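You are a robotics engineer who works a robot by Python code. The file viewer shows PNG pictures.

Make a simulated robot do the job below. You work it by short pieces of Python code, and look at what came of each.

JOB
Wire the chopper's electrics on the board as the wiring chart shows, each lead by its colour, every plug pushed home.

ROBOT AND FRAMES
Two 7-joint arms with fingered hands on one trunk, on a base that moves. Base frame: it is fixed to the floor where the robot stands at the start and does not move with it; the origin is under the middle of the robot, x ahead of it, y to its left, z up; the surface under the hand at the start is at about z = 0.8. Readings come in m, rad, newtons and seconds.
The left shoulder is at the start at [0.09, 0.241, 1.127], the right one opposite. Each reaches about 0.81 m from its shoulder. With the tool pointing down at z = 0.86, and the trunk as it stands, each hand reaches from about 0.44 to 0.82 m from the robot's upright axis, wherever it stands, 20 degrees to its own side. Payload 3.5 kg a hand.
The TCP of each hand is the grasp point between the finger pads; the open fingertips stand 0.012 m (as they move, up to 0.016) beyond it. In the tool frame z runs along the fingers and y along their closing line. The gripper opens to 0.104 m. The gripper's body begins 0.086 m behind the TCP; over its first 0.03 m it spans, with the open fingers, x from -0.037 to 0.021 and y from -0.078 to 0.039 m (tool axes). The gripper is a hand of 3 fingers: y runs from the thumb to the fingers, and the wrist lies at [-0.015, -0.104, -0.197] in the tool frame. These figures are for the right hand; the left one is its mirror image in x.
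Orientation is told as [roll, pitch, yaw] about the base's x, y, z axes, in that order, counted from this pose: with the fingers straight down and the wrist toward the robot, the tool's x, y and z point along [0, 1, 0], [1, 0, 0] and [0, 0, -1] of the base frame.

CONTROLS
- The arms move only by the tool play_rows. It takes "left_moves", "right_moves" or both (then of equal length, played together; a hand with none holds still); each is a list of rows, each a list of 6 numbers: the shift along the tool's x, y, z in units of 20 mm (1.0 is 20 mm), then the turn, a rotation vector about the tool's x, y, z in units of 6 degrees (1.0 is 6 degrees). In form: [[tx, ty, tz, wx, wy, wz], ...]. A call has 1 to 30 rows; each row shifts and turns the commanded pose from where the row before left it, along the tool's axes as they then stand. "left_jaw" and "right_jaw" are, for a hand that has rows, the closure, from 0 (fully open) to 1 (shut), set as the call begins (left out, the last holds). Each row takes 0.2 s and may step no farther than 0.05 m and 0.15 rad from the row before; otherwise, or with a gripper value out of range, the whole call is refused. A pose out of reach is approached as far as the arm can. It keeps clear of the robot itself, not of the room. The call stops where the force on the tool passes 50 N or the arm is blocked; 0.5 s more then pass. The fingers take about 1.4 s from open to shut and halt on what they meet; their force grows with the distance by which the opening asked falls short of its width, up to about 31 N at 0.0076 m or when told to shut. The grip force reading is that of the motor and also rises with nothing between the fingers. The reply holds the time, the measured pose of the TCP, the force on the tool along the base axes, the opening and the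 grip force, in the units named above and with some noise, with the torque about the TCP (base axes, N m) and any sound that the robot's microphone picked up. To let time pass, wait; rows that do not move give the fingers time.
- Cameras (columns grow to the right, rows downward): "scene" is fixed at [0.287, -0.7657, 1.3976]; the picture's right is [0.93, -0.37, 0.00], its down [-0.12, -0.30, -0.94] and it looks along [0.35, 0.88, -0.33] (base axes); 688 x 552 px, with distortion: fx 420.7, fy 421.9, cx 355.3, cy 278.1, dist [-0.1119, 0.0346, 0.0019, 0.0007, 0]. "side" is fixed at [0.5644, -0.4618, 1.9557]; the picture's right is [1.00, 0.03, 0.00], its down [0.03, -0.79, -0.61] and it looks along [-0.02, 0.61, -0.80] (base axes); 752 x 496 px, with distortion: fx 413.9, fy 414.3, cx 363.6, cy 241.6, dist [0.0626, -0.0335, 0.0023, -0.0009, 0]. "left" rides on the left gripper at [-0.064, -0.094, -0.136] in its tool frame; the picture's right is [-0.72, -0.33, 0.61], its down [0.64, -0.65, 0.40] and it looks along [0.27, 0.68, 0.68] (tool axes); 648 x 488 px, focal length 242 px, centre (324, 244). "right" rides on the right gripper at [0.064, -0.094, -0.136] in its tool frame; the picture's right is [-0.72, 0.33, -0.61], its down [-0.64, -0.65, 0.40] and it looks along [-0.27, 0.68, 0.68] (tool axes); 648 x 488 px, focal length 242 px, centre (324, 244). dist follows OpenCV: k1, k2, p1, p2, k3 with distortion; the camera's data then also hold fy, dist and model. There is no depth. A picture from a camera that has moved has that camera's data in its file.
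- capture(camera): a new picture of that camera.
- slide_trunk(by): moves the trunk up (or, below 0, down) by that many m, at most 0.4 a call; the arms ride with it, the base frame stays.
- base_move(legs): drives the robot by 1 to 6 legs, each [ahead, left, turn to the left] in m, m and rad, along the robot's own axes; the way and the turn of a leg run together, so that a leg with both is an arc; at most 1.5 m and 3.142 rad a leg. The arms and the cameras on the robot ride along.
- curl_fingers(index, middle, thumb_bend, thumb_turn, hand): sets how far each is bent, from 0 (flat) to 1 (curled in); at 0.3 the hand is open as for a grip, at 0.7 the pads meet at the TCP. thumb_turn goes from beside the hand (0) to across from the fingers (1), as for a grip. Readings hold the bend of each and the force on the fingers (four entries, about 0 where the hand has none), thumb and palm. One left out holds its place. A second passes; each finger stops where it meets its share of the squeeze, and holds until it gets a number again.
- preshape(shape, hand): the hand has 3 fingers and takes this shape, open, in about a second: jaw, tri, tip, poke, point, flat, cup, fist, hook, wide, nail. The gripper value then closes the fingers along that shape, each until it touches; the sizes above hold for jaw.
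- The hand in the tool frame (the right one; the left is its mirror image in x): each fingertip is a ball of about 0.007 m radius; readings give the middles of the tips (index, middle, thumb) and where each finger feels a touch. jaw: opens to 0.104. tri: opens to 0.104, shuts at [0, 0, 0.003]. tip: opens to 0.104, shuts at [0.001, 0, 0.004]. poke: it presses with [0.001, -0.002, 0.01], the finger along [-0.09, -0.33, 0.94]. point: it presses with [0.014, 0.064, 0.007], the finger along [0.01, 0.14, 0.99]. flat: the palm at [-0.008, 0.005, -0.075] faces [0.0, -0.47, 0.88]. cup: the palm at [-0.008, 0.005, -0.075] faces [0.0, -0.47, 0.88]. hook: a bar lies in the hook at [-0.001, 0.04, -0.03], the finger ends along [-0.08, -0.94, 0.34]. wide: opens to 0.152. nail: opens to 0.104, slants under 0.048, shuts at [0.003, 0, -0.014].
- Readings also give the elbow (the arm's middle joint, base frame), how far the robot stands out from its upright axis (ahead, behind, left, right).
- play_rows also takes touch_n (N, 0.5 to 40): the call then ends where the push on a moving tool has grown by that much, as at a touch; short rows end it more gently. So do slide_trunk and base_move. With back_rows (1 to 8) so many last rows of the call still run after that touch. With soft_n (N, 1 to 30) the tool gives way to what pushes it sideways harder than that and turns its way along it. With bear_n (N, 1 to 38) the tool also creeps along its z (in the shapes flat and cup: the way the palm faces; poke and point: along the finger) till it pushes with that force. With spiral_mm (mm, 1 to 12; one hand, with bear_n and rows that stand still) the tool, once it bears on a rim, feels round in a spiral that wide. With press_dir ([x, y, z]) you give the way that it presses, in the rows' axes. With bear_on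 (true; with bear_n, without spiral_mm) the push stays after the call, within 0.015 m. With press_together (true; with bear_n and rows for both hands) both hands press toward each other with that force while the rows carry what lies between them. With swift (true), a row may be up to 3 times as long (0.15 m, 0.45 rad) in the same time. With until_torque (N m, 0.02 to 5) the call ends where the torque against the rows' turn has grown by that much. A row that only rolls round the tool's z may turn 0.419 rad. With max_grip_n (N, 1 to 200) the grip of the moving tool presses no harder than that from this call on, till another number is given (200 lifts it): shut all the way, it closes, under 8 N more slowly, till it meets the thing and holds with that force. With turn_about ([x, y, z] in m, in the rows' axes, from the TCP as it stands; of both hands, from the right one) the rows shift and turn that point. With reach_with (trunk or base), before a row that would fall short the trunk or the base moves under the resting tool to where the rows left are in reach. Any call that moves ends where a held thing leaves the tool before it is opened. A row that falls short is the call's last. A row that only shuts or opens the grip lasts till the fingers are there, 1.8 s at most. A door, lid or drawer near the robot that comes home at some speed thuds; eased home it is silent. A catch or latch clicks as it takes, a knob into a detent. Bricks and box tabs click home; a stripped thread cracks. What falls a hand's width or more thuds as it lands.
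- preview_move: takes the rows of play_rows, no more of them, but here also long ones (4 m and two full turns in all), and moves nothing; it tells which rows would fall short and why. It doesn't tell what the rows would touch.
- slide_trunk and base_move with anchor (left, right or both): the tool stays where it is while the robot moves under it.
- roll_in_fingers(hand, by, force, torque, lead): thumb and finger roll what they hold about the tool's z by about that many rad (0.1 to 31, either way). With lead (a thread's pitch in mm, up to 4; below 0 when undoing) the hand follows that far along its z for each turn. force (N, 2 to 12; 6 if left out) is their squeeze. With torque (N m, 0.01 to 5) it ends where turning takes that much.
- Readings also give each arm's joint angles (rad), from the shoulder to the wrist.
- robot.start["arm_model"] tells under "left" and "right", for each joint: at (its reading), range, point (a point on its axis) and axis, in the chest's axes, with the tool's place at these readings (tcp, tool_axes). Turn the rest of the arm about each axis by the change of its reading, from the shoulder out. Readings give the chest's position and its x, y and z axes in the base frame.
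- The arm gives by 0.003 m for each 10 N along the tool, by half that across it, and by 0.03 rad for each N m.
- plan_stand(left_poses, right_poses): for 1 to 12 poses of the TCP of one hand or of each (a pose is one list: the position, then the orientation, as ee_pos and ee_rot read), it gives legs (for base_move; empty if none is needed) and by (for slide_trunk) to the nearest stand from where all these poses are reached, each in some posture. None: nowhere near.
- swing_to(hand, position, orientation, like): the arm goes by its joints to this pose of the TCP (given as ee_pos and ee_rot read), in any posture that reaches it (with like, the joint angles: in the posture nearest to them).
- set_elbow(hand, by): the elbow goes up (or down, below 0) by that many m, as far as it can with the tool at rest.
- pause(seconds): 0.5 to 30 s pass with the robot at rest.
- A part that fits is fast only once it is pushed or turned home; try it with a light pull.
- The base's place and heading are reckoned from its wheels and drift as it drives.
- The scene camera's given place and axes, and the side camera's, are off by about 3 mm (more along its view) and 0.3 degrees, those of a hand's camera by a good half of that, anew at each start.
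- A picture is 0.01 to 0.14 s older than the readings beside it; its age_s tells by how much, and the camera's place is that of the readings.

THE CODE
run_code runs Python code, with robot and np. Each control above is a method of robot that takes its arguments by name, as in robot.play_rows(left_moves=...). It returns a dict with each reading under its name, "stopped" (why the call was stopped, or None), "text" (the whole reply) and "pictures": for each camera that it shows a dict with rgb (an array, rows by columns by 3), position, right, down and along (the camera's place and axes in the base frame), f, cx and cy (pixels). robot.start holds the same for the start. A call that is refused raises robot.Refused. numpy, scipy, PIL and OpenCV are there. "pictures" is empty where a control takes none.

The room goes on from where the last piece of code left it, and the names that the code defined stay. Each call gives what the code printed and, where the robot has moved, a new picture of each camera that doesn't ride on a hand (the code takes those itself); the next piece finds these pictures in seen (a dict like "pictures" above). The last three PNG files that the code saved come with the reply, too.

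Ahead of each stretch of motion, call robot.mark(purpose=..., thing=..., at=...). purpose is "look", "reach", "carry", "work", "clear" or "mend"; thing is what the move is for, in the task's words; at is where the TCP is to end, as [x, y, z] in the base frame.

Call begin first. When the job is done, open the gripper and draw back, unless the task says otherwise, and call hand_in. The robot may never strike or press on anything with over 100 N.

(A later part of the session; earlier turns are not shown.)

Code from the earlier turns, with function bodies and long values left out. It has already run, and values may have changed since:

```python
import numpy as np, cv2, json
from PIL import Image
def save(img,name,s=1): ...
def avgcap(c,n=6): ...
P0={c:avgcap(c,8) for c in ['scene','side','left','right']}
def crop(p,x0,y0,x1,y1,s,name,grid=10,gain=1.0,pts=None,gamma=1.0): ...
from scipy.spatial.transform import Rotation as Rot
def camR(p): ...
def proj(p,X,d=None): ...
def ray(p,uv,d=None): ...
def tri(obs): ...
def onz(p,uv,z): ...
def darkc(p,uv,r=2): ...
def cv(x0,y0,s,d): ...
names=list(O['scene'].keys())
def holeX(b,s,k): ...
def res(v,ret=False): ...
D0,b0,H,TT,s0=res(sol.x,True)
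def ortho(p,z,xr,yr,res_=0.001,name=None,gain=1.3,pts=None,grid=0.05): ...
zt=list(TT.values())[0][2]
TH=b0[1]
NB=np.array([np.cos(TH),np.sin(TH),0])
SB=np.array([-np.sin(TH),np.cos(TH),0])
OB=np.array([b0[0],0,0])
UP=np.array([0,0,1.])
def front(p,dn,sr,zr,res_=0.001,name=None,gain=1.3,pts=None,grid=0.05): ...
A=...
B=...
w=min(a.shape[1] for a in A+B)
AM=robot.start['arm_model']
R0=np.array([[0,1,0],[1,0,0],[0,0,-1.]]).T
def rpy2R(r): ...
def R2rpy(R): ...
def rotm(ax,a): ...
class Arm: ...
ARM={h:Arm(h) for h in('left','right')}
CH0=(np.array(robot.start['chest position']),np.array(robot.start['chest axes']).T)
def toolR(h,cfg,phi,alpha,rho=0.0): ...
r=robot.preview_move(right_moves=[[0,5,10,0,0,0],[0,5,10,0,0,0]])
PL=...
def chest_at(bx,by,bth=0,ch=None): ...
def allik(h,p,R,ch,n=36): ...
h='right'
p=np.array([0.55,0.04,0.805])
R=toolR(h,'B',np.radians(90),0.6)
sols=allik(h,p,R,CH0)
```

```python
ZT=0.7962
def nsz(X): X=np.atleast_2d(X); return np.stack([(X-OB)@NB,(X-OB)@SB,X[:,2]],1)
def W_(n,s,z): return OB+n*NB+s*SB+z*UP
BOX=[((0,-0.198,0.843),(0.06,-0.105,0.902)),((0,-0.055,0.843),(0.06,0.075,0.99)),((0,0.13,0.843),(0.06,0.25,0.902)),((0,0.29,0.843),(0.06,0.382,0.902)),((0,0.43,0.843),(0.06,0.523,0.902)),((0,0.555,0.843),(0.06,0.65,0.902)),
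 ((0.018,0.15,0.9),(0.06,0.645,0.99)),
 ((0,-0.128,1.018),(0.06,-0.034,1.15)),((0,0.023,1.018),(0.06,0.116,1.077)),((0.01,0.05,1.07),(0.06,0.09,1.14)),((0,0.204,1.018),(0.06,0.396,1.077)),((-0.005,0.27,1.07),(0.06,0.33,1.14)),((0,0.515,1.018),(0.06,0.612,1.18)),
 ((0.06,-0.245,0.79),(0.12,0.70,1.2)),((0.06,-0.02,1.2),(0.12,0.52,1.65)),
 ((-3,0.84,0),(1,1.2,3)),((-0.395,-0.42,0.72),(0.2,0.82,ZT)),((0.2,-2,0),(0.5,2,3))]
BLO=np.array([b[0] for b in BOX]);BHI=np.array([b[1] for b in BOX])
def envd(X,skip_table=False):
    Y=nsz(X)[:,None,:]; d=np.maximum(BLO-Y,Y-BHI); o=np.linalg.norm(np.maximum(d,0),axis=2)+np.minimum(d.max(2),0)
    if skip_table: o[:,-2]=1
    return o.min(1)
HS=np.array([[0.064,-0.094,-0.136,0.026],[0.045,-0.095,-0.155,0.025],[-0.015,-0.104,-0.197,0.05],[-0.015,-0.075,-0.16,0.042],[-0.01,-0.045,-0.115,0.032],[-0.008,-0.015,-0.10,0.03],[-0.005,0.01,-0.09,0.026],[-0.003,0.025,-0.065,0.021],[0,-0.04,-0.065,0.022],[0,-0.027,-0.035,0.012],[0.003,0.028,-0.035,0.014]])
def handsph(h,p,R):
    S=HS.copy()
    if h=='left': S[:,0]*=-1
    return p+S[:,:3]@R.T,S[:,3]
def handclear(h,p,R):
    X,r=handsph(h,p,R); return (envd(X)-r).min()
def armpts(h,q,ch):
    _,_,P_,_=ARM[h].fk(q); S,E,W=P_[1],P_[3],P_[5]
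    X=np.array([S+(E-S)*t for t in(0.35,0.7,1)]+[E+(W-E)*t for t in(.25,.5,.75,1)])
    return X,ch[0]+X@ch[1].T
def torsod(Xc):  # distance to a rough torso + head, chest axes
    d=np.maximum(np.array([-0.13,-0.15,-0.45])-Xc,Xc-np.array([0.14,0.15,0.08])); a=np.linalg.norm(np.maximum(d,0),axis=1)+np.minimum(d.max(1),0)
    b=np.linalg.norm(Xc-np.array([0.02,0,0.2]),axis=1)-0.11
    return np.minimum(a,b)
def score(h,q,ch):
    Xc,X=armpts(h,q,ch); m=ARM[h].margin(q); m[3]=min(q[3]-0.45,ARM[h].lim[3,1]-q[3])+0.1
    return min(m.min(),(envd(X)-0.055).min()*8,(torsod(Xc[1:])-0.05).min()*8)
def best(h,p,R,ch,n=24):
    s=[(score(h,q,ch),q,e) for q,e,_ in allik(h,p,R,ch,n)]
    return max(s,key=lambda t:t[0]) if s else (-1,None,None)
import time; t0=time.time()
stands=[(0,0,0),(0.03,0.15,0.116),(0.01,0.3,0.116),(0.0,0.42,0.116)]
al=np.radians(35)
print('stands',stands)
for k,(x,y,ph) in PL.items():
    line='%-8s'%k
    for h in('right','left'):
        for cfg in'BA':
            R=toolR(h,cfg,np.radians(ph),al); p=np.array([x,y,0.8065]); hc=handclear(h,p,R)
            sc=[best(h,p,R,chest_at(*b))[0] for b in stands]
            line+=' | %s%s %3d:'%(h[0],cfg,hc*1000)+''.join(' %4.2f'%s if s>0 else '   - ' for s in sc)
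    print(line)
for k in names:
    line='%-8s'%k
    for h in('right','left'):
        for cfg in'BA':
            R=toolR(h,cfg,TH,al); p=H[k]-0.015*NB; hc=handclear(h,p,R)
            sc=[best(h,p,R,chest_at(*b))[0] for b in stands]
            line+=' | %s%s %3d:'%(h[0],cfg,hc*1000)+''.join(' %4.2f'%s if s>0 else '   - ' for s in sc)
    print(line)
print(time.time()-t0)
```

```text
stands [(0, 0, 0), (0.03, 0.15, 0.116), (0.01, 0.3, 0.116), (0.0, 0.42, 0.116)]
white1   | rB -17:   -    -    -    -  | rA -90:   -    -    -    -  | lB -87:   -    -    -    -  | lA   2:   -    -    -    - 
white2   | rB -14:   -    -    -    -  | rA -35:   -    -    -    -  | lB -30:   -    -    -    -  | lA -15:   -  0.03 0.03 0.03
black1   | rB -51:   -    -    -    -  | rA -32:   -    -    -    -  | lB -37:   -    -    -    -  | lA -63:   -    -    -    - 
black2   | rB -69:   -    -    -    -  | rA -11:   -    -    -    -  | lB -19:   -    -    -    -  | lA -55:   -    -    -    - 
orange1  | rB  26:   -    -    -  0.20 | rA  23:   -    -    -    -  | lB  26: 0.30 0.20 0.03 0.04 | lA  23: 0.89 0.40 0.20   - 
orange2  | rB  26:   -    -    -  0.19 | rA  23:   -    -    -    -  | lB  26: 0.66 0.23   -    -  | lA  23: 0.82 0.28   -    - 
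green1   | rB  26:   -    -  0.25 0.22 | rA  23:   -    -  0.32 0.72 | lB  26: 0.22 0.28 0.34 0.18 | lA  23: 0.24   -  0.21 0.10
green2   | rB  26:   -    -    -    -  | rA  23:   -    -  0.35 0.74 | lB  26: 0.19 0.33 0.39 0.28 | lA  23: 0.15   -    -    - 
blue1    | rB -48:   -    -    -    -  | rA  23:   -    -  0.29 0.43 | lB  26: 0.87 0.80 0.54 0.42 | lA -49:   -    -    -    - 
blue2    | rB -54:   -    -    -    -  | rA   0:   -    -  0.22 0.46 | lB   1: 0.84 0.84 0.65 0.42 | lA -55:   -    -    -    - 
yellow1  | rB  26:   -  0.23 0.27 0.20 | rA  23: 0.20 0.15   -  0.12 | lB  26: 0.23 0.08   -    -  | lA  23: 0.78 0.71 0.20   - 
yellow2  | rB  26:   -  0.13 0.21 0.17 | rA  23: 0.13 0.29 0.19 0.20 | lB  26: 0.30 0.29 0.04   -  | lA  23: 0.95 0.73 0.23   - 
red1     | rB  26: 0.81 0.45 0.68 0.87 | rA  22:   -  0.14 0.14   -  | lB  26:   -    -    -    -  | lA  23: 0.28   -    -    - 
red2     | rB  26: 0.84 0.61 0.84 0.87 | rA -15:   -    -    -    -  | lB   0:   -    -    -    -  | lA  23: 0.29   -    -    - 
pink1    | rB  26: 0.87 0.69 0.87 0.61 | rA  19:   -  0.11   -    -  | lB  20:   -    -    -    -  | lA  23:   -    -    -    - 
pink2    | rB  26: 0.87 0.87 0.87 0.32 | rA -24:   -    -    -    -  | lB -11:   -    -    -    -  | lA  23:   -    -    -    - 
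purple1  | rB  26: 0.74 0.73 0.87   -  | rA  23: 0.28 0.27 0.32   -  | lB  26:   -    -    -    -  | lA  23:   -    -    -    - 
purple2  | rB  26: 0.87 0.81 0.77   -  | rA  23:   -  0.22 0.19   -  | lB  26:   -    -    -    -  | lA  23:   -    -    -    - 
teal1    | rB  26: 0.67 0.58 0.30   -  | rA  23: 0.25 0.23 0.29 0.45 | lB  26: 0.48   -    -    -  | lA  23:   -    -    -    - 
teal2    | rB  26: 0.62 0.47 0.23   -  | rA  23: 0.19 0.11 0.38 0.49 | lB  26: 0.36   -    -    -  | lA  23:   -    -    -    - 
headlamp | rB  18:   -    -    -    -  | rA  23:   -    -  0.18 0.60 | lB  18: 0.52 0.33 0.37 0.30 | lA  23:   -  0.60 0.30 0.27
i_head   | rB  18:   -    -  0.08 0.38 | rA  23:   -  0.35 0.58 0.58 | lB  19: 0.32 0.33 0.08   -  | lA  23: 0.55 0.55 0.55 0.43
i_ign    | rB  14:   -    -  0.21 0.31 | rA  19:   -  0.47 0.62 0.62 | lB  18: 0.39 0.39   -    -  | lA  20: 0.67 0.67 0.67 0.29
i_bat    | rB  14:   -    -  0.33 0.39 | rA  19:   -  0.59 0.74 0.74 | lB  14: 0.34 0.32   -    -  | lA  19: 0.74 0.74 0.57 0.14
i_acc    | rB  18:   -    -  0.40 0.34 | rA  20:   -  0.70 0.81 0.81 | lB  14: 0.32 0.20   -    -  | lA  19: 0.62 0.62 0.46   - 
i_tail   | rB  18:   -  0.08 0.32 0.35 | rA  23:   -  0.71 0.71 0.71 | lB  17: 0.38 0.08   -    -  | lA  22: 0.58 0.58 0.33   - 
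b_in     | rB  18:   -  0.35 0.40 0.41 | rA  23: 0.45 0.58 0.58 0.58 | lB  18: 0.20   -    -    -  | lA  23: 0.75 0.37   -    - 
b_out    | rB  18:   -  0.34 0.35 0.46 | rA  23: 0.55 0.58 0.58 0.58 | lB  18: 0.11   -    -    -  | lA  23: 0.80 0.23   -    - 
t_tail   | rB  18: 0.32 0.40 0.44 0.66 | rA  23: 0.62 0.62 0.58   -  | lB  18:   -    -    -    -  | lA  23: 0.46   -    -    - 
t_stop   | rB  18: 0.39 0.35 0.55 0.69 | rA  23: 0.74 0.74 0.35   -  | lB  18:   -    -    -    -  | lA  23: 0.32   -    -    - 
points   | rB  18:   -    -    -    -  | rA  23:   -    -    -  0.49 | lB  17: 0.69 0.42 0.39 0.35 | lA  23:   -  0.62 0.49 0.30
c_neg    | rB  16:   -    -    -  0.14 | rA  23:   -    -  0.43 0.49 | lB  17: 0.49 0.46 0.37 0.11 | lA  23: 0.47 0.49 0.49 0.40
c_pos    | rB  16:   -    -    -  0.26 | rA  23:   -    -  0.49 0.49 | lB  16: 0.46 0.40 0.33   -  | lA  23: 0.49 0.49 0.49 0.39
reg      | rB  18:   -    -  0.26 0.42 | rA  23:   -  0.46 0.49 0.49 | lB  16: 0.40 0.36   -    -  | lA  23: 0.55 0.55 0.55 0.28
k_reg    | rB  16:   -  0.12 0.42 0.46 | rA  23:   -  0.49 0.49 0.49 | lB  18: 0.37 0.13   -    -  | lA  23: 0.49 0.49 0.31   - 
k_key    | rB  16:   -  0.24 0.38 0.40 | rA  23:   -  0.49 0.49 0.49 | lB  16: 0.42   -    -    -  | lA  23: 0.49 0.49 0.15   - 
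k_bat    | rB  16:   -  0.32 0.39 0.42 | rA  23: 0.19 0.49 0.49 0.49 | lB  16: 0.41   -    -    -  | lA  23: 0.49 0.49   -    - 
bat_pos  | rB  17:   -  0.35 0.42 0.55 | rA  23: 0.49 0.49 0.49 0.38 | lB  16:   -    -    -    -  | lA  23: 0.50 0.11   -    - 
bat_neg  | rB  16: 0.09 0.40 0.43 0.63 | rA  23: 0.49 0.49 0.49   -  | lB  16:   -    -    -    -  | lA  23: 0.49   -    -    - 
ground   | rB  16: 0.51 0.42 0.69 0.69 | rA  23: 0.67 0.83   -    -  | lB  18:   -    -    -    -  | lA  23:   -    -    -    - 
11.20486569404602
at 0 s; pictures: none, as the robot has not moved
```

```python
def ony(p,uv,y):
    t,v=ray(p,uv); return t+v*(y-t[1])/v[1]
for uv in [(155,480),(152,420),(140,330),(130,520)]: print('torso front',ony(P0['scene'],uv,0.0).round(3))
for uv in [(165,440),(215,478),(260,470),(240,356)]: print('base rim',onz(P0['side'],uv,0.15).round(3))
al=np.radians(40)
tasks=[('pick',k) for k in['red1','red2','purple1','purple2','pink1','pink2','teal1']]+[('in',k) for k in['bat_pos','k_bat','k_reg','reg','k_key','i_bat','i_tail']]
def tpose(t,h='right',cfg='B',al=al,rho=0):
    if t[0]=='pick':
        x,y,ph=PL[t[1]]; return np.array([x,y,0.8065]),toolR(h,cfg,np.radians(ph),al)
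    return H[t[1]]-0.015*NB,toolR(h,cfg,TH,al,rho)
for b in [(0.0,0.28,0.116),(0.03,0.25,0.116),(0.03,0.28,0.116),(0.03,0.28,0),(0.03,0.25,0.3),(0.06,0.25,0.116),(0.06,0.28,0.116)]:
    print(b,[round(best('right',*tpose(t),chest_at(*b))[0],2) for t in tasks], 'n of axis',nsz(np.array([b[0],b[1],0]))[0,0].round(3))
ch=chest_at(0.03,0.28,0.116)
for t in [tasks[1],tasks[7],tasks[10],tasks[12]]:
    print(t)
    for q,e,_ in allik('right',*tpose(t),ch,18):
        sc=score('right',q,ch)
        if sc>0: print('  ',q.round(2),e.round(2),round(sc,2))
```

```text
torso front [0.148 0.    0.732]
torso front [0.168 0.    0.879]
torso front [0.179 0.    1.071]
torso front [0.081 0.    0.642]
base rim [-0.229 -0.096  0.15 ]
base rim [ 0.001 -0.221  0.15 ]
base rim [ 0.164 -0.192  0.15 ]
base rim [-0.01   0.249  0.15 ]
(0.0, 0.28, 0.116) [np.float64(0.72), np.float64(0.77), np.float64(0.77), np.float64(0.75), np.float64(0.77), np.float64(0.77), np.float64(0.25), np.float64(0.35), np.float64(0.37), np.float64(0.4), np.float64(0.21), np.float64(0.41), np.float64(0.27), np.float64(0.36)] n of axis -0.662
(0.03, 0.25, 0.116) [np.float64(0.57), np.float64(0.73), np.float64(0.75), np.float64(0.77), np.float64(0.77), np.float64(0.77), np.float64(0.36), np.float64(0.39), np.float64(0.39), np.float64(0.31), np.float64(0.13), np.float64(0.35), np.float64(0.19), np.float64(0.36)] n of axis -0.636
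(0.03, 0.28, 0.116) [np.float64(0.62), np.float64(0.77), np.float64(0.77), np.float64(0.75), np.float64(0.77), np.float64(0.77), np.float64(0.32), np.float64(0.32), np.float64(0.33), np.float64(0.33), np.float64(0.22), np.float64(0.39), np.float64(0.27), np.float64(0.37)] n of axis -0.633
(0.03, 0.28, 0) [np.float64(0.69), np.float64(0.77), np.float64(0.73), np.float64(0.72), np.float64(0.77), np.float64(0.77), np.float64(0.24), np.float64(0.44), np.float64(0.44), np.float64(0.34), np.float64(0.05), np.float64(0.39), np.float64(0.12), np.float64(0.36)] n of axis -0.633
(0.03, 0.25, 0.3) [np.float64(0.48), np.float64(0.63), np.float64(0.77), np.float64(0.77), np.float64(0.77), np.float64(0.77), np.float64(0.5), np.float64(0.36), np.float64(0.26), np.float64(0.32), np.float64(0.31), np.float64(0.29), np.float64(0.28), np.float64(0.23)] n of axis -0.636
(0.06, 0.25, 0.116) [np.float64(0.47), np.float64(0.62), np.float64(0.77), np.float64(0.77), np.float64(0.77), np.float64(0.77), np.float64(0.34), np.float64(0.37), np.float64(0.34), np.float64(0.32), np.float64(0.14), np.float64(0.29), np.float64(0.18), np.float64(0.32)] n of axis -0.606
(0.06, 0.28, 0.116) [np.float64(0.52), np.float64(0.67), np.float64(0.77), np.float64(0.75), np.float64(0.77), np.float64(0.77), np.float64(0.33), np.float64(0.3), np.float64(0.33), np.float64(0.27), np.float64(0.18), np.float64(0.32), np.float64(0.26), np.float64(0.38)] n of axis -0.603
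('pick', 'red2')
   [ 0.26  0.38  0.35  1.84  1.01 -1.34  0.2 ] [ 0.21 -0.06  0.85] 0.29
   [ 0.26  0.38  0.35  1.84 -2.13  1.34 -2.94] [ 0.21 -0.06  0.85] 0.06
   [ 0.38  0.14  0.55  1.84  0.83 -1.57  0.02] [0.23 0.   0.84] 0.15
   [ 0.54 -0.07  0.77  1.84  0.61 -1.76 -0.19] [0.27 0.07 0.85] 0.04
   [ 0.54 -0.07  0.77  1.84 -2.53  1.76  2.95] [0.27 0.07 0.85] 0.04
   [ 0.75 -0.24  1.02  1.84  0.34 -1.89 -0.46] [0.31 0.12 0.88] 0.12
   [ 0.75 -0.24  1.02  1.84 -2.8   1.89  2.68] [0.31 0.12 0.88] 0.06
   [ 1.01 -0.34  1.32  1.84  0.04 -1.95 -0.76] [0.35 0.15 0.93] 0.06
   [ 1.29 -0.36  1.65  1.84 -0.27 -1.91 -1.06] [0.39 0.16 0.99] 0.04
   [ 1.57 -0.3   1.96  1.84 -0.55 -1.8  -1.33] [0.43 0.15 1.06] 0.1
   [ 1.57 -0.3   1.96  1.84  2.6   1.8   1.81] [0.43 0.15 1.06] 0.1
   [ 1.8  -0.17  2.25  1.84 -0.78 -1.62 -1.56] [0.44 0.11 1.12] 0.24
   [ 1.8  -0.17  2.25  1.84  2.36  1.62  1.58] [0.44 0.11 1.12] 0.24
   [ 1.99  0.03  2.48  1.84 -0.97 -1.4  -1.75] [0.45 0.06 1.17] 0.08
   [1.99 0.03 2.48 1.84 2.18 1.4  1.39] [0.45 0.06 1.17] 0.08
   [-0.86  2.38 -0.07  1.84 -1.38 -0.61 -2.13] [ 0.37 -0.13  1.21] 0.19
   [-0.86  2.38 -0.07  1.84  1.76  0.61  1.02] [ 0.37 -0.13  1.21] 0.19
   [-0.88  2.11  0.17  1.84 -1.51 -0.32 -2.21] [ 0.33 -0.19  1.18] 0.27
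   [-0.88  2.11  0.17  1.84  1.64  0.32  0.93] [ 0.33 -0.19  1.18] 0.27
   [ 2.    1.28 -2.5   1.84 -1.96 -0.04 -1.95] [ 0.29 -0.22  1.13] 0.07
   [ 2.    1.28 -2.5   1.84  1.18  0.04  1.19] [ 0.29 -0.22  1.13] 0.07
   [-1.14  1.86  0.64  1.84 -1.96 -0.04 -1.95] [ 0.29 -0.22  1.13] 0.01
   [-1.14  1.86  0.64  1.84  1.18  0.04  1.19] [ 0.29 -0.22  1.13] 0.01
   [ 0.9   1.37 -1.2   1.84  1.55 -0.25  0.63] [ 0.25 -0.23  1.07] 0.77
   [ 0.9   1.37 -1.2   1.84 -1.6   0.25 -2.51] [ 0.25 -0.23  1.07] 0.49
   [ 0.27  1.17 -0.37  1.84  1.41 -0.54  0.56] [ 0.21 -0.22  1.  ] 0.77
   [ 0.27  1.17 -0.37  1.84 -1.73  0.54 -2.58] [ 0.21 -0.22  1.  ] 0.42
   [ 0.16  0.91 -0.05  1.84  1.29 -0.82  0.46] [ 0.2  -0.18  0.94] 0.74
   [ 0.16  0.91 -0.05  1.84 -1.85  0.82 -2.68] [ 0.2  -0.18  0.94] 0.32
   [ 0.18  0.64  0.16  1.84  1.16 -1.09  0.34] [ 0.19 -0.13  0.89] 0.52
   [ 0.18  0.64  0.16  1.84 -1.98  1.09 -2.8 ] [ 0.19 -0.13  0.89] 0.2
('in', 'bat_pos')
   [ 0.6  -0.04 -0.02  1.78 -0.69 -1.51  1.64] [0.29 0.08 0.86] 0.09
   [ 0.6  -0.04 -0.02  1.78  2.45  1.51 -1.51] [0.29 0.08 0.86] 0.09
   [ 1.93  0.67 -2.25  1.78 -2.4   1.46  0.04] [ 0.41 -0.09  1.15] 0.32
   [ 1.61  0.79 -1.8   1.78  0.54 -1.62  2.96] [ 0.4  -0.12  1.09] 0.04
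   [ 1.61  0.79 -1.8   1.78 -2.6   1.62 -0.18] [ 0.4  -0.12  1.09] 0.26
   [ 1.24  0.78 -1.3   1.78  0.3  -1.74  2.7 ] [ 0.37 -0.12  1.02] 0.27
   [ 1.24  0.78 -1.3   1.78 -2.84  1.74 -0.44] [ 0.37 -0.12  1.02] 0.02
   [ 0.94  0.66 -0.87  1.78  0.04 -1.79  2.42] [ 0.35 -0.09  0.96] 0.22
   [ 0.74  0.46 -0.53  1.78 -0.23 -1.76  2.13] [ 0.32 -0.05  0.9 ] 0.25
   [ 0.63  0.22 -0.26  1.78 -0.48 -1.66  1.87] [0.3  0.01 0.87] 0.17
   [ 0.63  0.22 -0.26  1.78  2.66  1.66 -1.27] [0.3  0.01 0.87] 0.17
('in', 'reg')
   [ 1.86 -0.29 -2.25  1.11 -1.87  1.57  0.13] [0.42 0.19 1.14] 0.11
   [ 1.71 -0.2  -1.99  1.11 -2.17  1.74  0.05] [0.43 0.17 1.1 ] 0.21
   [ 1.54 -0.15 -1.72  1.11 -2.5   1.88 -0.09] [0.42 0.16 1.06] 0.13
   [ 1.36 -0.14 -1.44  1.11  0.29 -1.97  2.87] [0.41 0.15 1.01] 0.04
   [ 1.36 -0.14 -1.44  1.11 -2.85  1.97 -0.27] [0.41 0.15 1.01] 0.01
   [ 1.19 -0.19 -1.17  1.11 -0.08 -1.99  2.67] [0.39 0.16 0.98] 0.02
   [ 1.03 -0.28 -0.9   1.11 -0.45 -1.93  2.47] [0.36 0.18 0.95] 0.07
   [ 1.03 -0.28 -0.9   1.11  2.69  1.93 -0.67] [0.36 0.18 0.95] 0.07
('in', 'i_bat')
   [ 2.48 -0.26 -2.41  1.36 -1.36  1.4  -0.04] [0.37 0.17 1.3 ] 0.14
   [ 2.32 -0.12 -2.17  1.36 -1.63  1.62 -0.03] [0.4  0.14 1.27] 0.26
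   [ 2.13 -0.03 -1.9   1.36 -1.9   1.85 -0.07] [0.43 0.12 1.23] 0.16
at 0 s; pictures: none, as the robot has not moved
```

```python
al=np.radians(42)
order=['headlamp','i_head','i_ign','i_bat','i_acc','i_tail','b_in','b_out','t_tail','t_stop','points','c_neg','c_pos','reg','k_reg','k_key','k_bat','bat_pos','bat_neg','ground']
for b in [(0.04,0.17,0.116)]:
    ch=chest_at(*b); print(b)
    for k in order:
        line='%-8s'%k
        for h,sg in(('right',1),('left',-1)):
            line+=' | '+h[0]
            for rho in(0,20,40,60,90):
                p,R=tpose(('in',k),h,'B',al,sg*np.radians(rho)); sc,q,e=best(h,p,R,ch)
                line+=' %4.2f(%3.1f)'%(sc,abs(q[5])) if sc>0 else '     -    '
        print(line)
    for k in PL:
        line='%-8s'%k
        for h in('right','left'):
            for cfg in 'BA':
                p,R=tpose(('pick',k),h,cfg,al); sc,q,e=best(h,p,R,ch)
                line+=' | %s%s %4.2f'%(h[0],cfg,sc) if sc>0 else ' |    -   '
        print(line)
```

```text
(0.04, 0.17, 0.116)
headlamp | r     -         -         -         -         -     | l 0.34(1.5) 0.50(1.4) 0.40(1.3) 0.46(1.5) 0.52(1.4)
i_head   | r     -         -     0.15(1.6) 0.37(1.3) 0.61(0.8) | l 0.37(1.6) 0.48(1.4) 0.59(1.2) 0.76(1.2) 0.73(1.3)
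i_ign    | r     -     0.05(1.8) 0.29(1.6) 0.49(1.2) 0.73(0.8) | l 0.34(1.7) 0.51(1.5) 0.68(1.3) 0.79(1.1) 0.73(1.1)
i_bat    | r     -     0.16(1.7) 0.42(1.5) 0.61(1.3) 0.79(0.7) | l 0.27(1.7) 0.44(1.6) 0.64(1.4) 0.83(1.2) 0.74(1.1)
i_acc    | r 0.06(1.9) 0.29(1.7) 0.51(1.5) 0.72(1.3) 0.81(0.7) | l 0.18(1.8) 0.38(1.6) 0.60(1.2) 0.78(1.2) 0.77(1.0)
i_tail   | r 0.17(1.8) 0.37(1.6) 0.60(1.2) 0.78(1.2) 0.77(0.6) | l 0.07(1.9) 0.30(1.7) 0.51(1.5) 0.72(1.3) 0.81(0.7)
b_in     | r 0.30(1.5) 0.45(1.6) 0.63(1.4) 0.75(1.2) 0.74(0.6) | l     -         -     0.01(1.5) 0.26(1.3) 0.51(0.9)
b_out    | r 0.36(1.6) 0.52(1.5) 0.70(1.3) 0.75(1.1) 0.77(0.8) | l     -         -         -     0.12(1.3) 0.39(0.8)
t_tail   | r 0.37(1.6) 0.54(1.4) 0.74(1.3) 0.85(1.2) 0.95(0.8) | l     -         -         -         -         -    
t_stop   | r 0.35(1.7) 0.49(1.5) 0.62(1.2) 0.90(1.1) 1.03(1.0) | l     -         -         -         -         -    
points   | r     -         -         -         -         -     | l 0.33(1.7) 0.44(1.1) 0.54(1.4) 0.69(1.3) 0.37(1.1)
c_neg    | r     -         -         -         -     0.12(0.6) | l 0.38(1.6) 0.47(1.4) 0.56(1.0) 0.61(1.1) 0.67(0.9)
c_pos    | r     -         -         -     0.00(1.1) 0.27(0.6) | l 0.31(1.7) 0.47(1.5) 0.61(1.1) 0.60(1.0) 0.71(0.9)
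reg      | r     -     0.03(1.6) 0.28(1.5) 0.48(1.2) 0.68(0.6) | l 0.32(1.6) 0.46(1.5) 0.58(1.2) 0.60(0.9) 0.73(0.6)
k_reg    | r 0.22(1.8) 0.39(1.5) 0.62(1.3) 0.60(0.9) 0.70(0.4) | l 0.10(1.9) 0.32(1.6) 0.51(1.3) 0.63(0.9) 0.72(0.5)
k_key    | r 0.26(1.6) 0.49(1.4) 0.65(1.2) 0.57(1.0) 0.65(0.3) | l     -     0.19(1.7) 0.41(1.5) 0.57(1.0) 0.72(0.5)
k_bat    | r 0.32(1.6) 0.46(1.5) 0.58(1.2) 0.60(0.9) 0.73(0.6) | l     -     0.03(1.6) 0.28(1.5) 0.48(1.2) 0.68(0.6)
bat_pos  | r 0.32(1.7) 0.47(1.5) 0.61(1.1) 0.72(0.8) 0.87(0.7) | l     -         -         -         -     0.25(0.6)
bat_neg  | r 0.39(1.6) 0.47(1.4) 0.56(1.2) 0.81(0.8) 0.87(0.7) | l     -         -         -         -     0.10(0.6)
ground   | r 0.40(1.6) 0.51(1.5) 0.71(1.0) 1.01(0.7) 0.84(0.7) | l     -         -         -         -         -    
white1   |    -    |    -    |    -    |    -   
white2   |    -    |    -    |    -    |    -   
black1   |    -    |    -    |    -    |    -   
black2   |    -    |    -    |    -    |    -   
orange1  |    -    |    -    | lB 0.13 | lA 0.32
orange2  |    -    |    -    | lB 0.14 | lA 0.20
green1   | rB 0.08 |    -    | lB 0.19 | lA 0.11
green2   |    -    |    -    | lB 0.25 |    -   
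blue1    |    -    |    -    | lB 0.70 |    -   
blue2    |    -    |    -    | lB 0.73 |    -   
yellow1  | rB 0.18 | rA 0.00 |    -    | lA 0.72
yellow2  | rB 0.09 | rA 0.26 | lB 0.25 | lA 0.75
red1     | rB 0.47 | rA 0.16 |    -    |    -   
red2     | rB 0.62 |    -    |    -    |    -   
pink1    | rB 0.73 | rA 0.15 |    -    |    -   
pink2    | rB 0.73 |    -    |    -    |    -   
purple1  | rB 0.73 | rA 0.23 |    -    |    -   
purple2  | rB 0.73 | rA 0.19 |    -    |    -   
teal1    | rB 0.47 | rA 0.20 |    -    |    -   
teal2    | rB 0.36 | rA 0.10 |    -    |    -
at 0 s; pictures: none, as the robot has not moved
```

```python
crop(P0['side'],150,0,430,300,4,'a.png',grid=20)
crop(P0['scene'],60,0,330,330,4,'b.png',grid=20)
crop(P0['left'],260,300,560,488,4,'c.png',grid=20,gain=1.3)
```

```text
at 0 s; pictures: a.png, b.png, c.png
```

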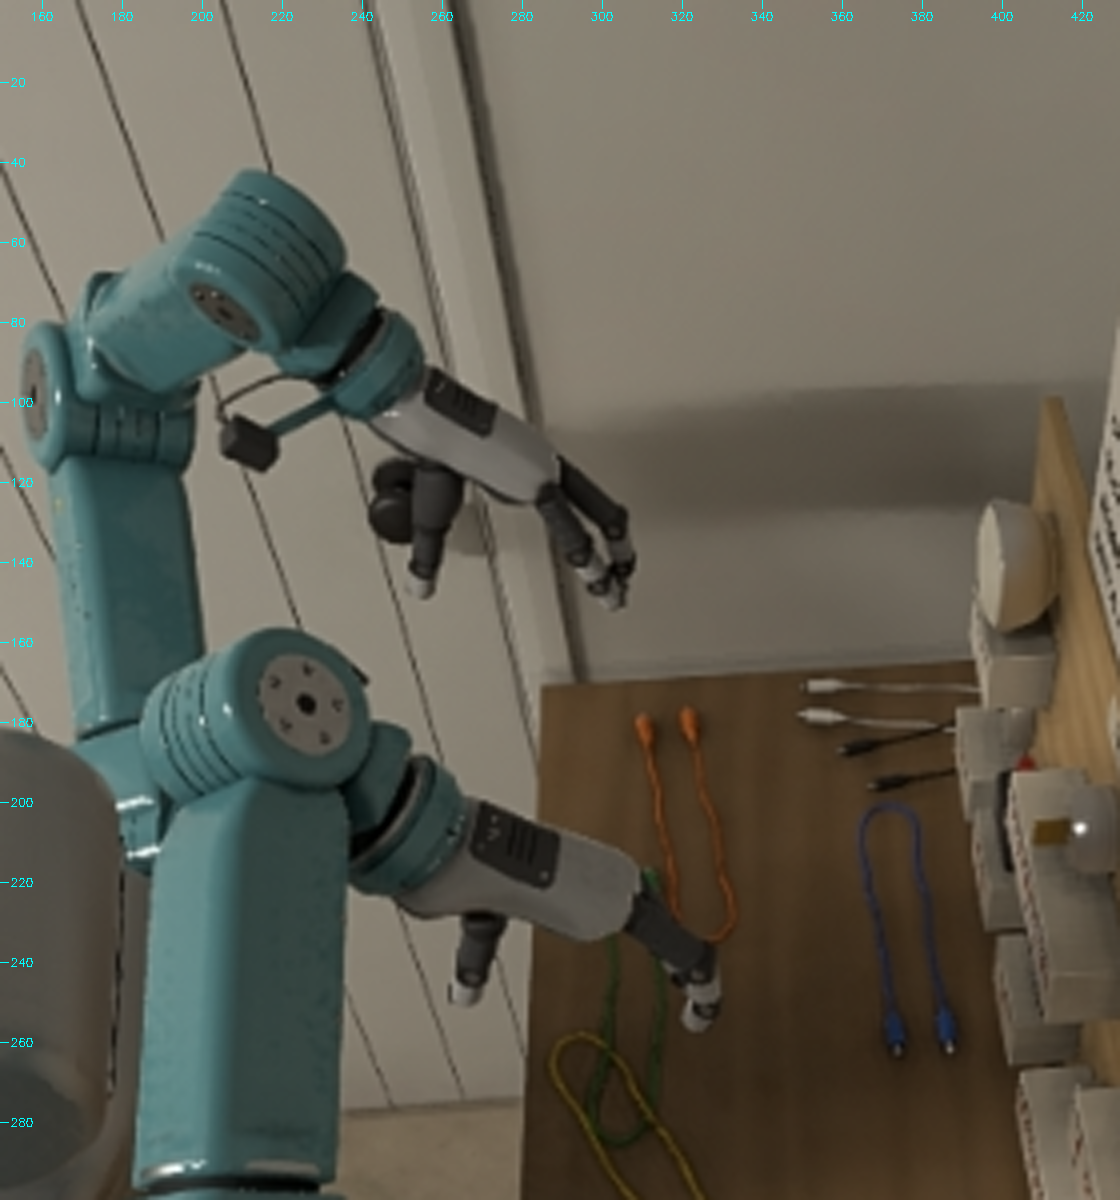

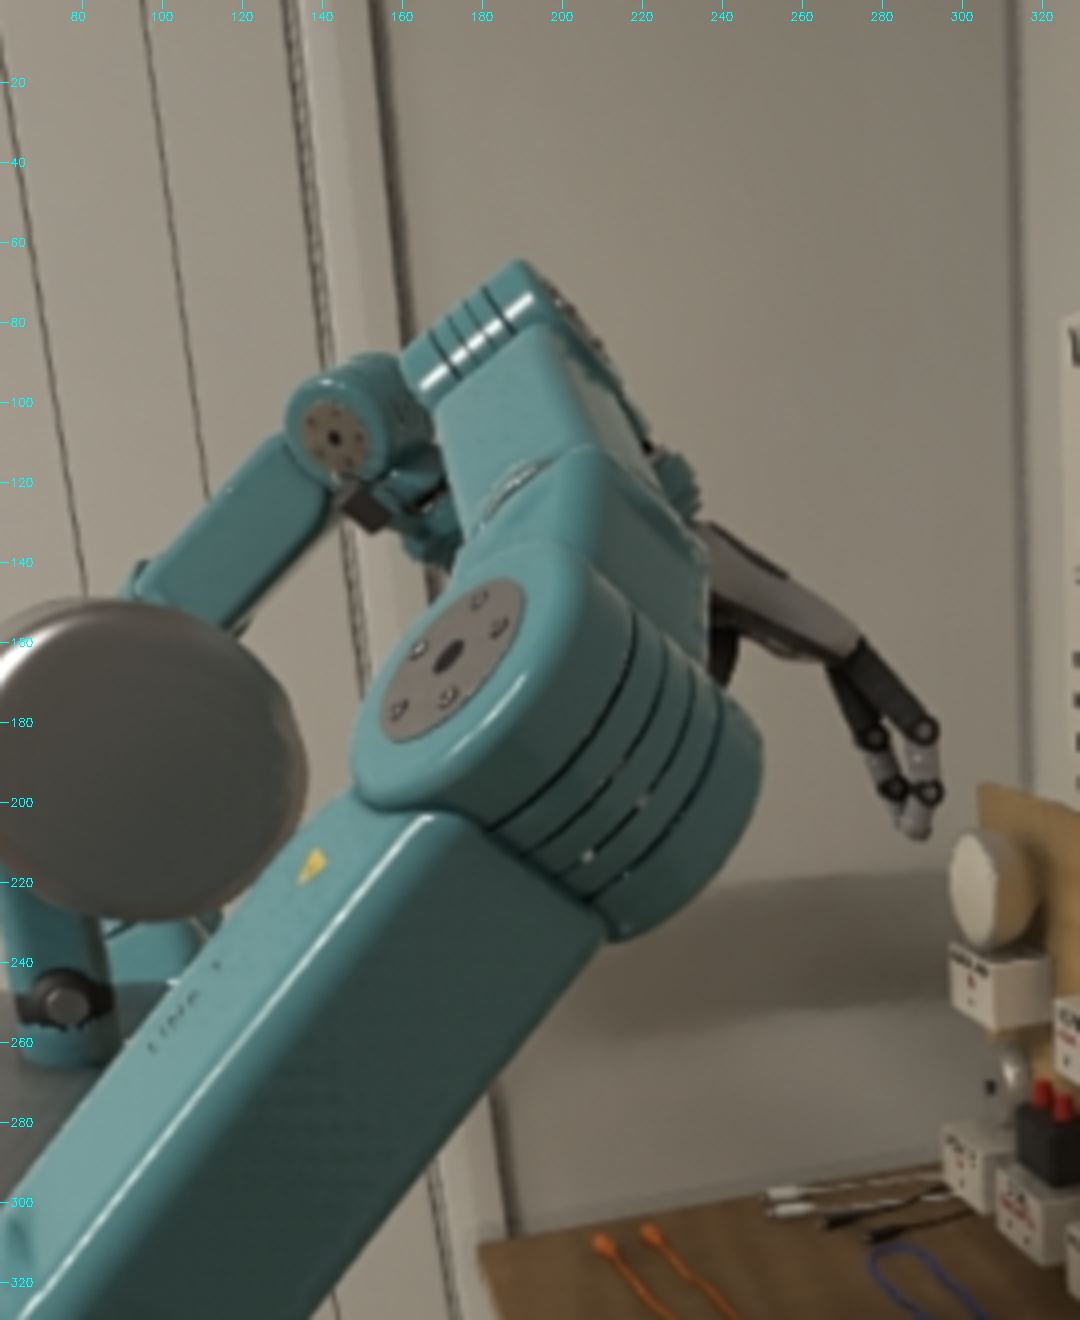

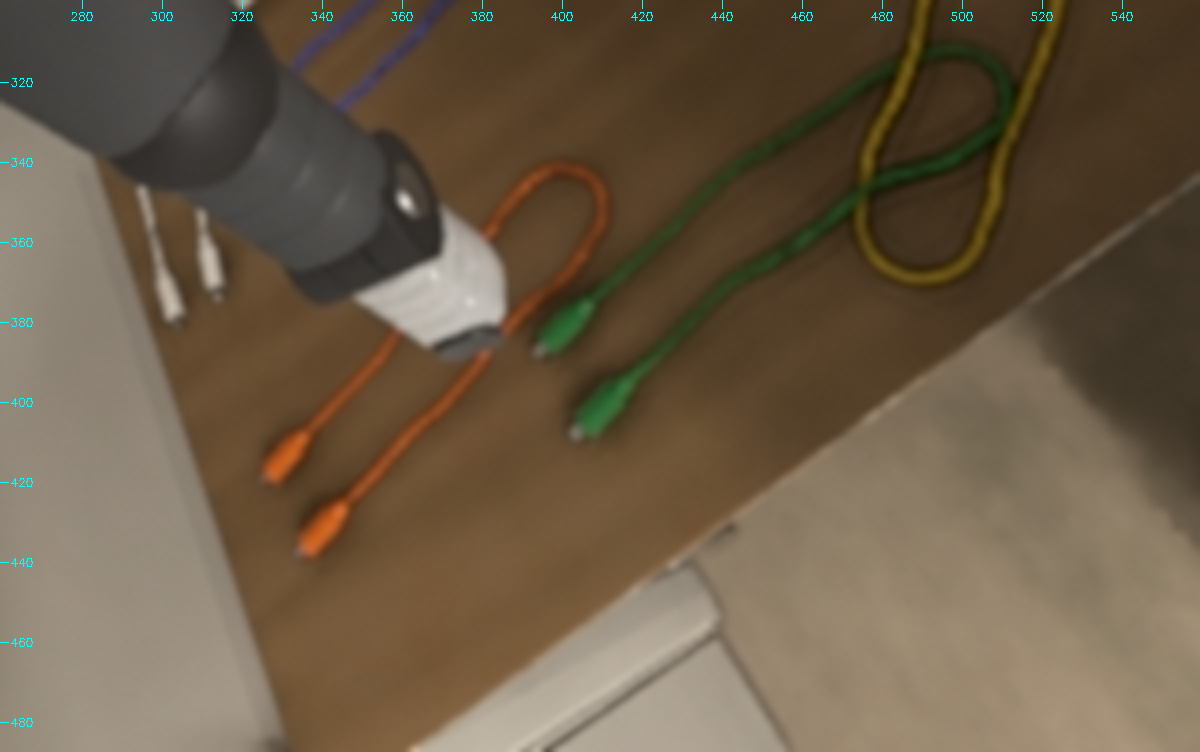

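```python
def vline(o1,o2):
    (t1,v1),(t2,v2)=ray(P0['side'],o1),ray(P0['scene'],o2)
    a=np.linalg.solve(np.array([v1[:2],-v2[:2]]).T,(t2-t1)[:2]); X=t1+a[0]*v1; return X.round(3),nsz(X)[0].round(3)
print('frame right',vline((150+456/4,0),(60+374/4,0)), vline((150+575/4,670/4),(60+508/4,1220/4)))
print('frame left',vline((150+372/4,0),(60+288/4,0)))
print('plank',vline((150+225/4,0),(60+141/4,0)),vline((150+80/4,0),(60+0/4,40/4)))
print('floor',nsz(onz(P0['side'],(150+400/4,1107/4),0)))
print('board top-left',nsz(tri([(P0['side'],(150+1045/4,398/4)),(P0['scene'],(60+979/4,786/4))])))
```

```text
frame right (array([0.247, 0.781, 1.427]), array([-0.358,  0.828,  1.427])) (array([0.244, 0.786, 0.798]), array([-0.362,  0.834,  0.798]))
frame left (array([0.185, 0.791, 1.421]), array([-0.419,  0.846,  1.421]))
plank (array([0.084, 0.783, 1.422]), array([-0.521,  0.849,  1.422])) (array([-0.01 ,  0.764,  1.428]), array([-0.616,  0.841,  1.428]))
floor [[-0.70731851  0.84810348  0.        ]]
board top-left [[0.05929423 0.67426014 1.19268612]]
at 0 s; pictures: none, as the robot has not moved
```

```python
LOG=[]
def show(r,h=None):
    global ST
    ST=r
    print('t',r.get('time'),'stopped',r.get('stopped'))
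    for hh in([h] if h else['left','right']):
        print(hh,'pos',r[hh+'_ee_pos'],'rot',r[hh+'_ee_rot'],'F',r[hh+'_ft_force'],'T',r[hh+'_wrist_torque'],'w',r[hh+'_gripper_width'],'gf',r[hh+'_finger_force'])
        print('   tips',r[hh+'_fingertips'],'ff',r[hh+'_finger forces'],'q',r[hh+'_joint angles'],'elb',r[hh+'_elbow'])
    known=('left_','right_','trunk','robot x','stands','chest','time')
    ex=[l for l in r['text'].split('\n') if not l.startswith(known)]
    if ex: print('   >>',ex)
robot.mark(purpose='reach',thing='red lead',at=[0.44,0.24,1.276])
r=robot.base_move(legs=[[0.049,0.157,0.118]]); print(r['text'])
r=robot.preshape(shape='tip',hand='right'); show(r,'right'); print(r['right_bend'])
P1={c:avgcap(c,4) for c in['left','right']}
save(P1['right']['rgb'],'a.png',2); save(P1['left']['rgb'],'b.png',2)
```

```text
time: 1.7
left_ee_pos: [0.3272, 0.5298, 1.2811]
left_ee_rot: [0.002, 0.001, 0.116]
left_ft_force: [0.4, -0.6, -0.3]
left_wrist_torque: [0.0, 0.0, -0.01]
left_gripper_width: 0.1037
left_finger_force: 0.1
left_shape: jaw
left_bend: [0.3, 0.3, 0.3, 0.97]
left_finger forces: [0.1, 0.0, 0.0, 0.0, 0.0, 0.0]
left_fingertips: [[-0.0062, 0.0577, 0.0033], [0.0112, 0.0589, 0.004], [-0.0001, -0.0595, 0.0016]]
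left_joint angles: [0.583, 2.164, 0.564, 1.862, 2.189, -1.618, 0.553]
left_elbow: [0.0277, 0.637, 1.3053]
right_ee_pos: [0.4417, 0.237, 1.2757]
right_ee_rot: [0.001, 0.002, 0.115]
right_ft_force: [0.2, -0.4, -0.2]
right_wrist_torque: [-0.01, 0.01, -0.01]
right_gripper_width: 0.1038
right_finger_force: 0.0
right_shape: jaw
right_bend: [0.3, 0.3, 0.3, 0.97]
right_finger forces: [0.0, 0.1, 0.1, 0.0, 0.0, 0.0]
right_fingertips: [[0.0065, 0.0584, 0.0033], [-0.0107, 0.0594, 0.0044], [-0.0004, -0.059, 0.0011]]
right_joint angles: [2.527, 0.045, -1.216, 1.386, -1.518, 1.944, -1.77]
right_elbow: [0.3639, -0.0377, 1.3433]
trunk travel left (down, up): [-0.225, 0.529]
robot x, y, heading: [0.0404, 0.1548, 0.118]
stands out: [0.484, 0.24, 0.56, 0.303]
chest position: [0.1105, 0.1617, 1.1315]
chest axes: [[0.9743, 0.1125, -0.1953], [-0.1148, 0.9934, -0.0006], [0.194, 0.023, 0.9807]]
t 2.6 stopped None
right pos [0.4418, 0.2368, 1.2758] rot [0.001, 0.002, 0.115] F [-0.2, -0.3, 0.2] T [0.02, -0.01, -0.04] w 0.1037 gf 0.0
   tips [[0.0004, 0.0583, 0.0027], [-0.0096, -0.0039, -0.046], [-0.0004, -0.059, 0.0011]] ff [0.0, 0.0, 0.0, 0.0, 0.0, 0.0] q [2.527, 0.045, -1.216, 1.386, -1.518, 1.944, -1.77] elb [0.366, -0.0346, 1.3406]
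[0.3, 0.92, 0.3, 0.97]
at 3 s; pictures: scene, side, a.png, b.png
```

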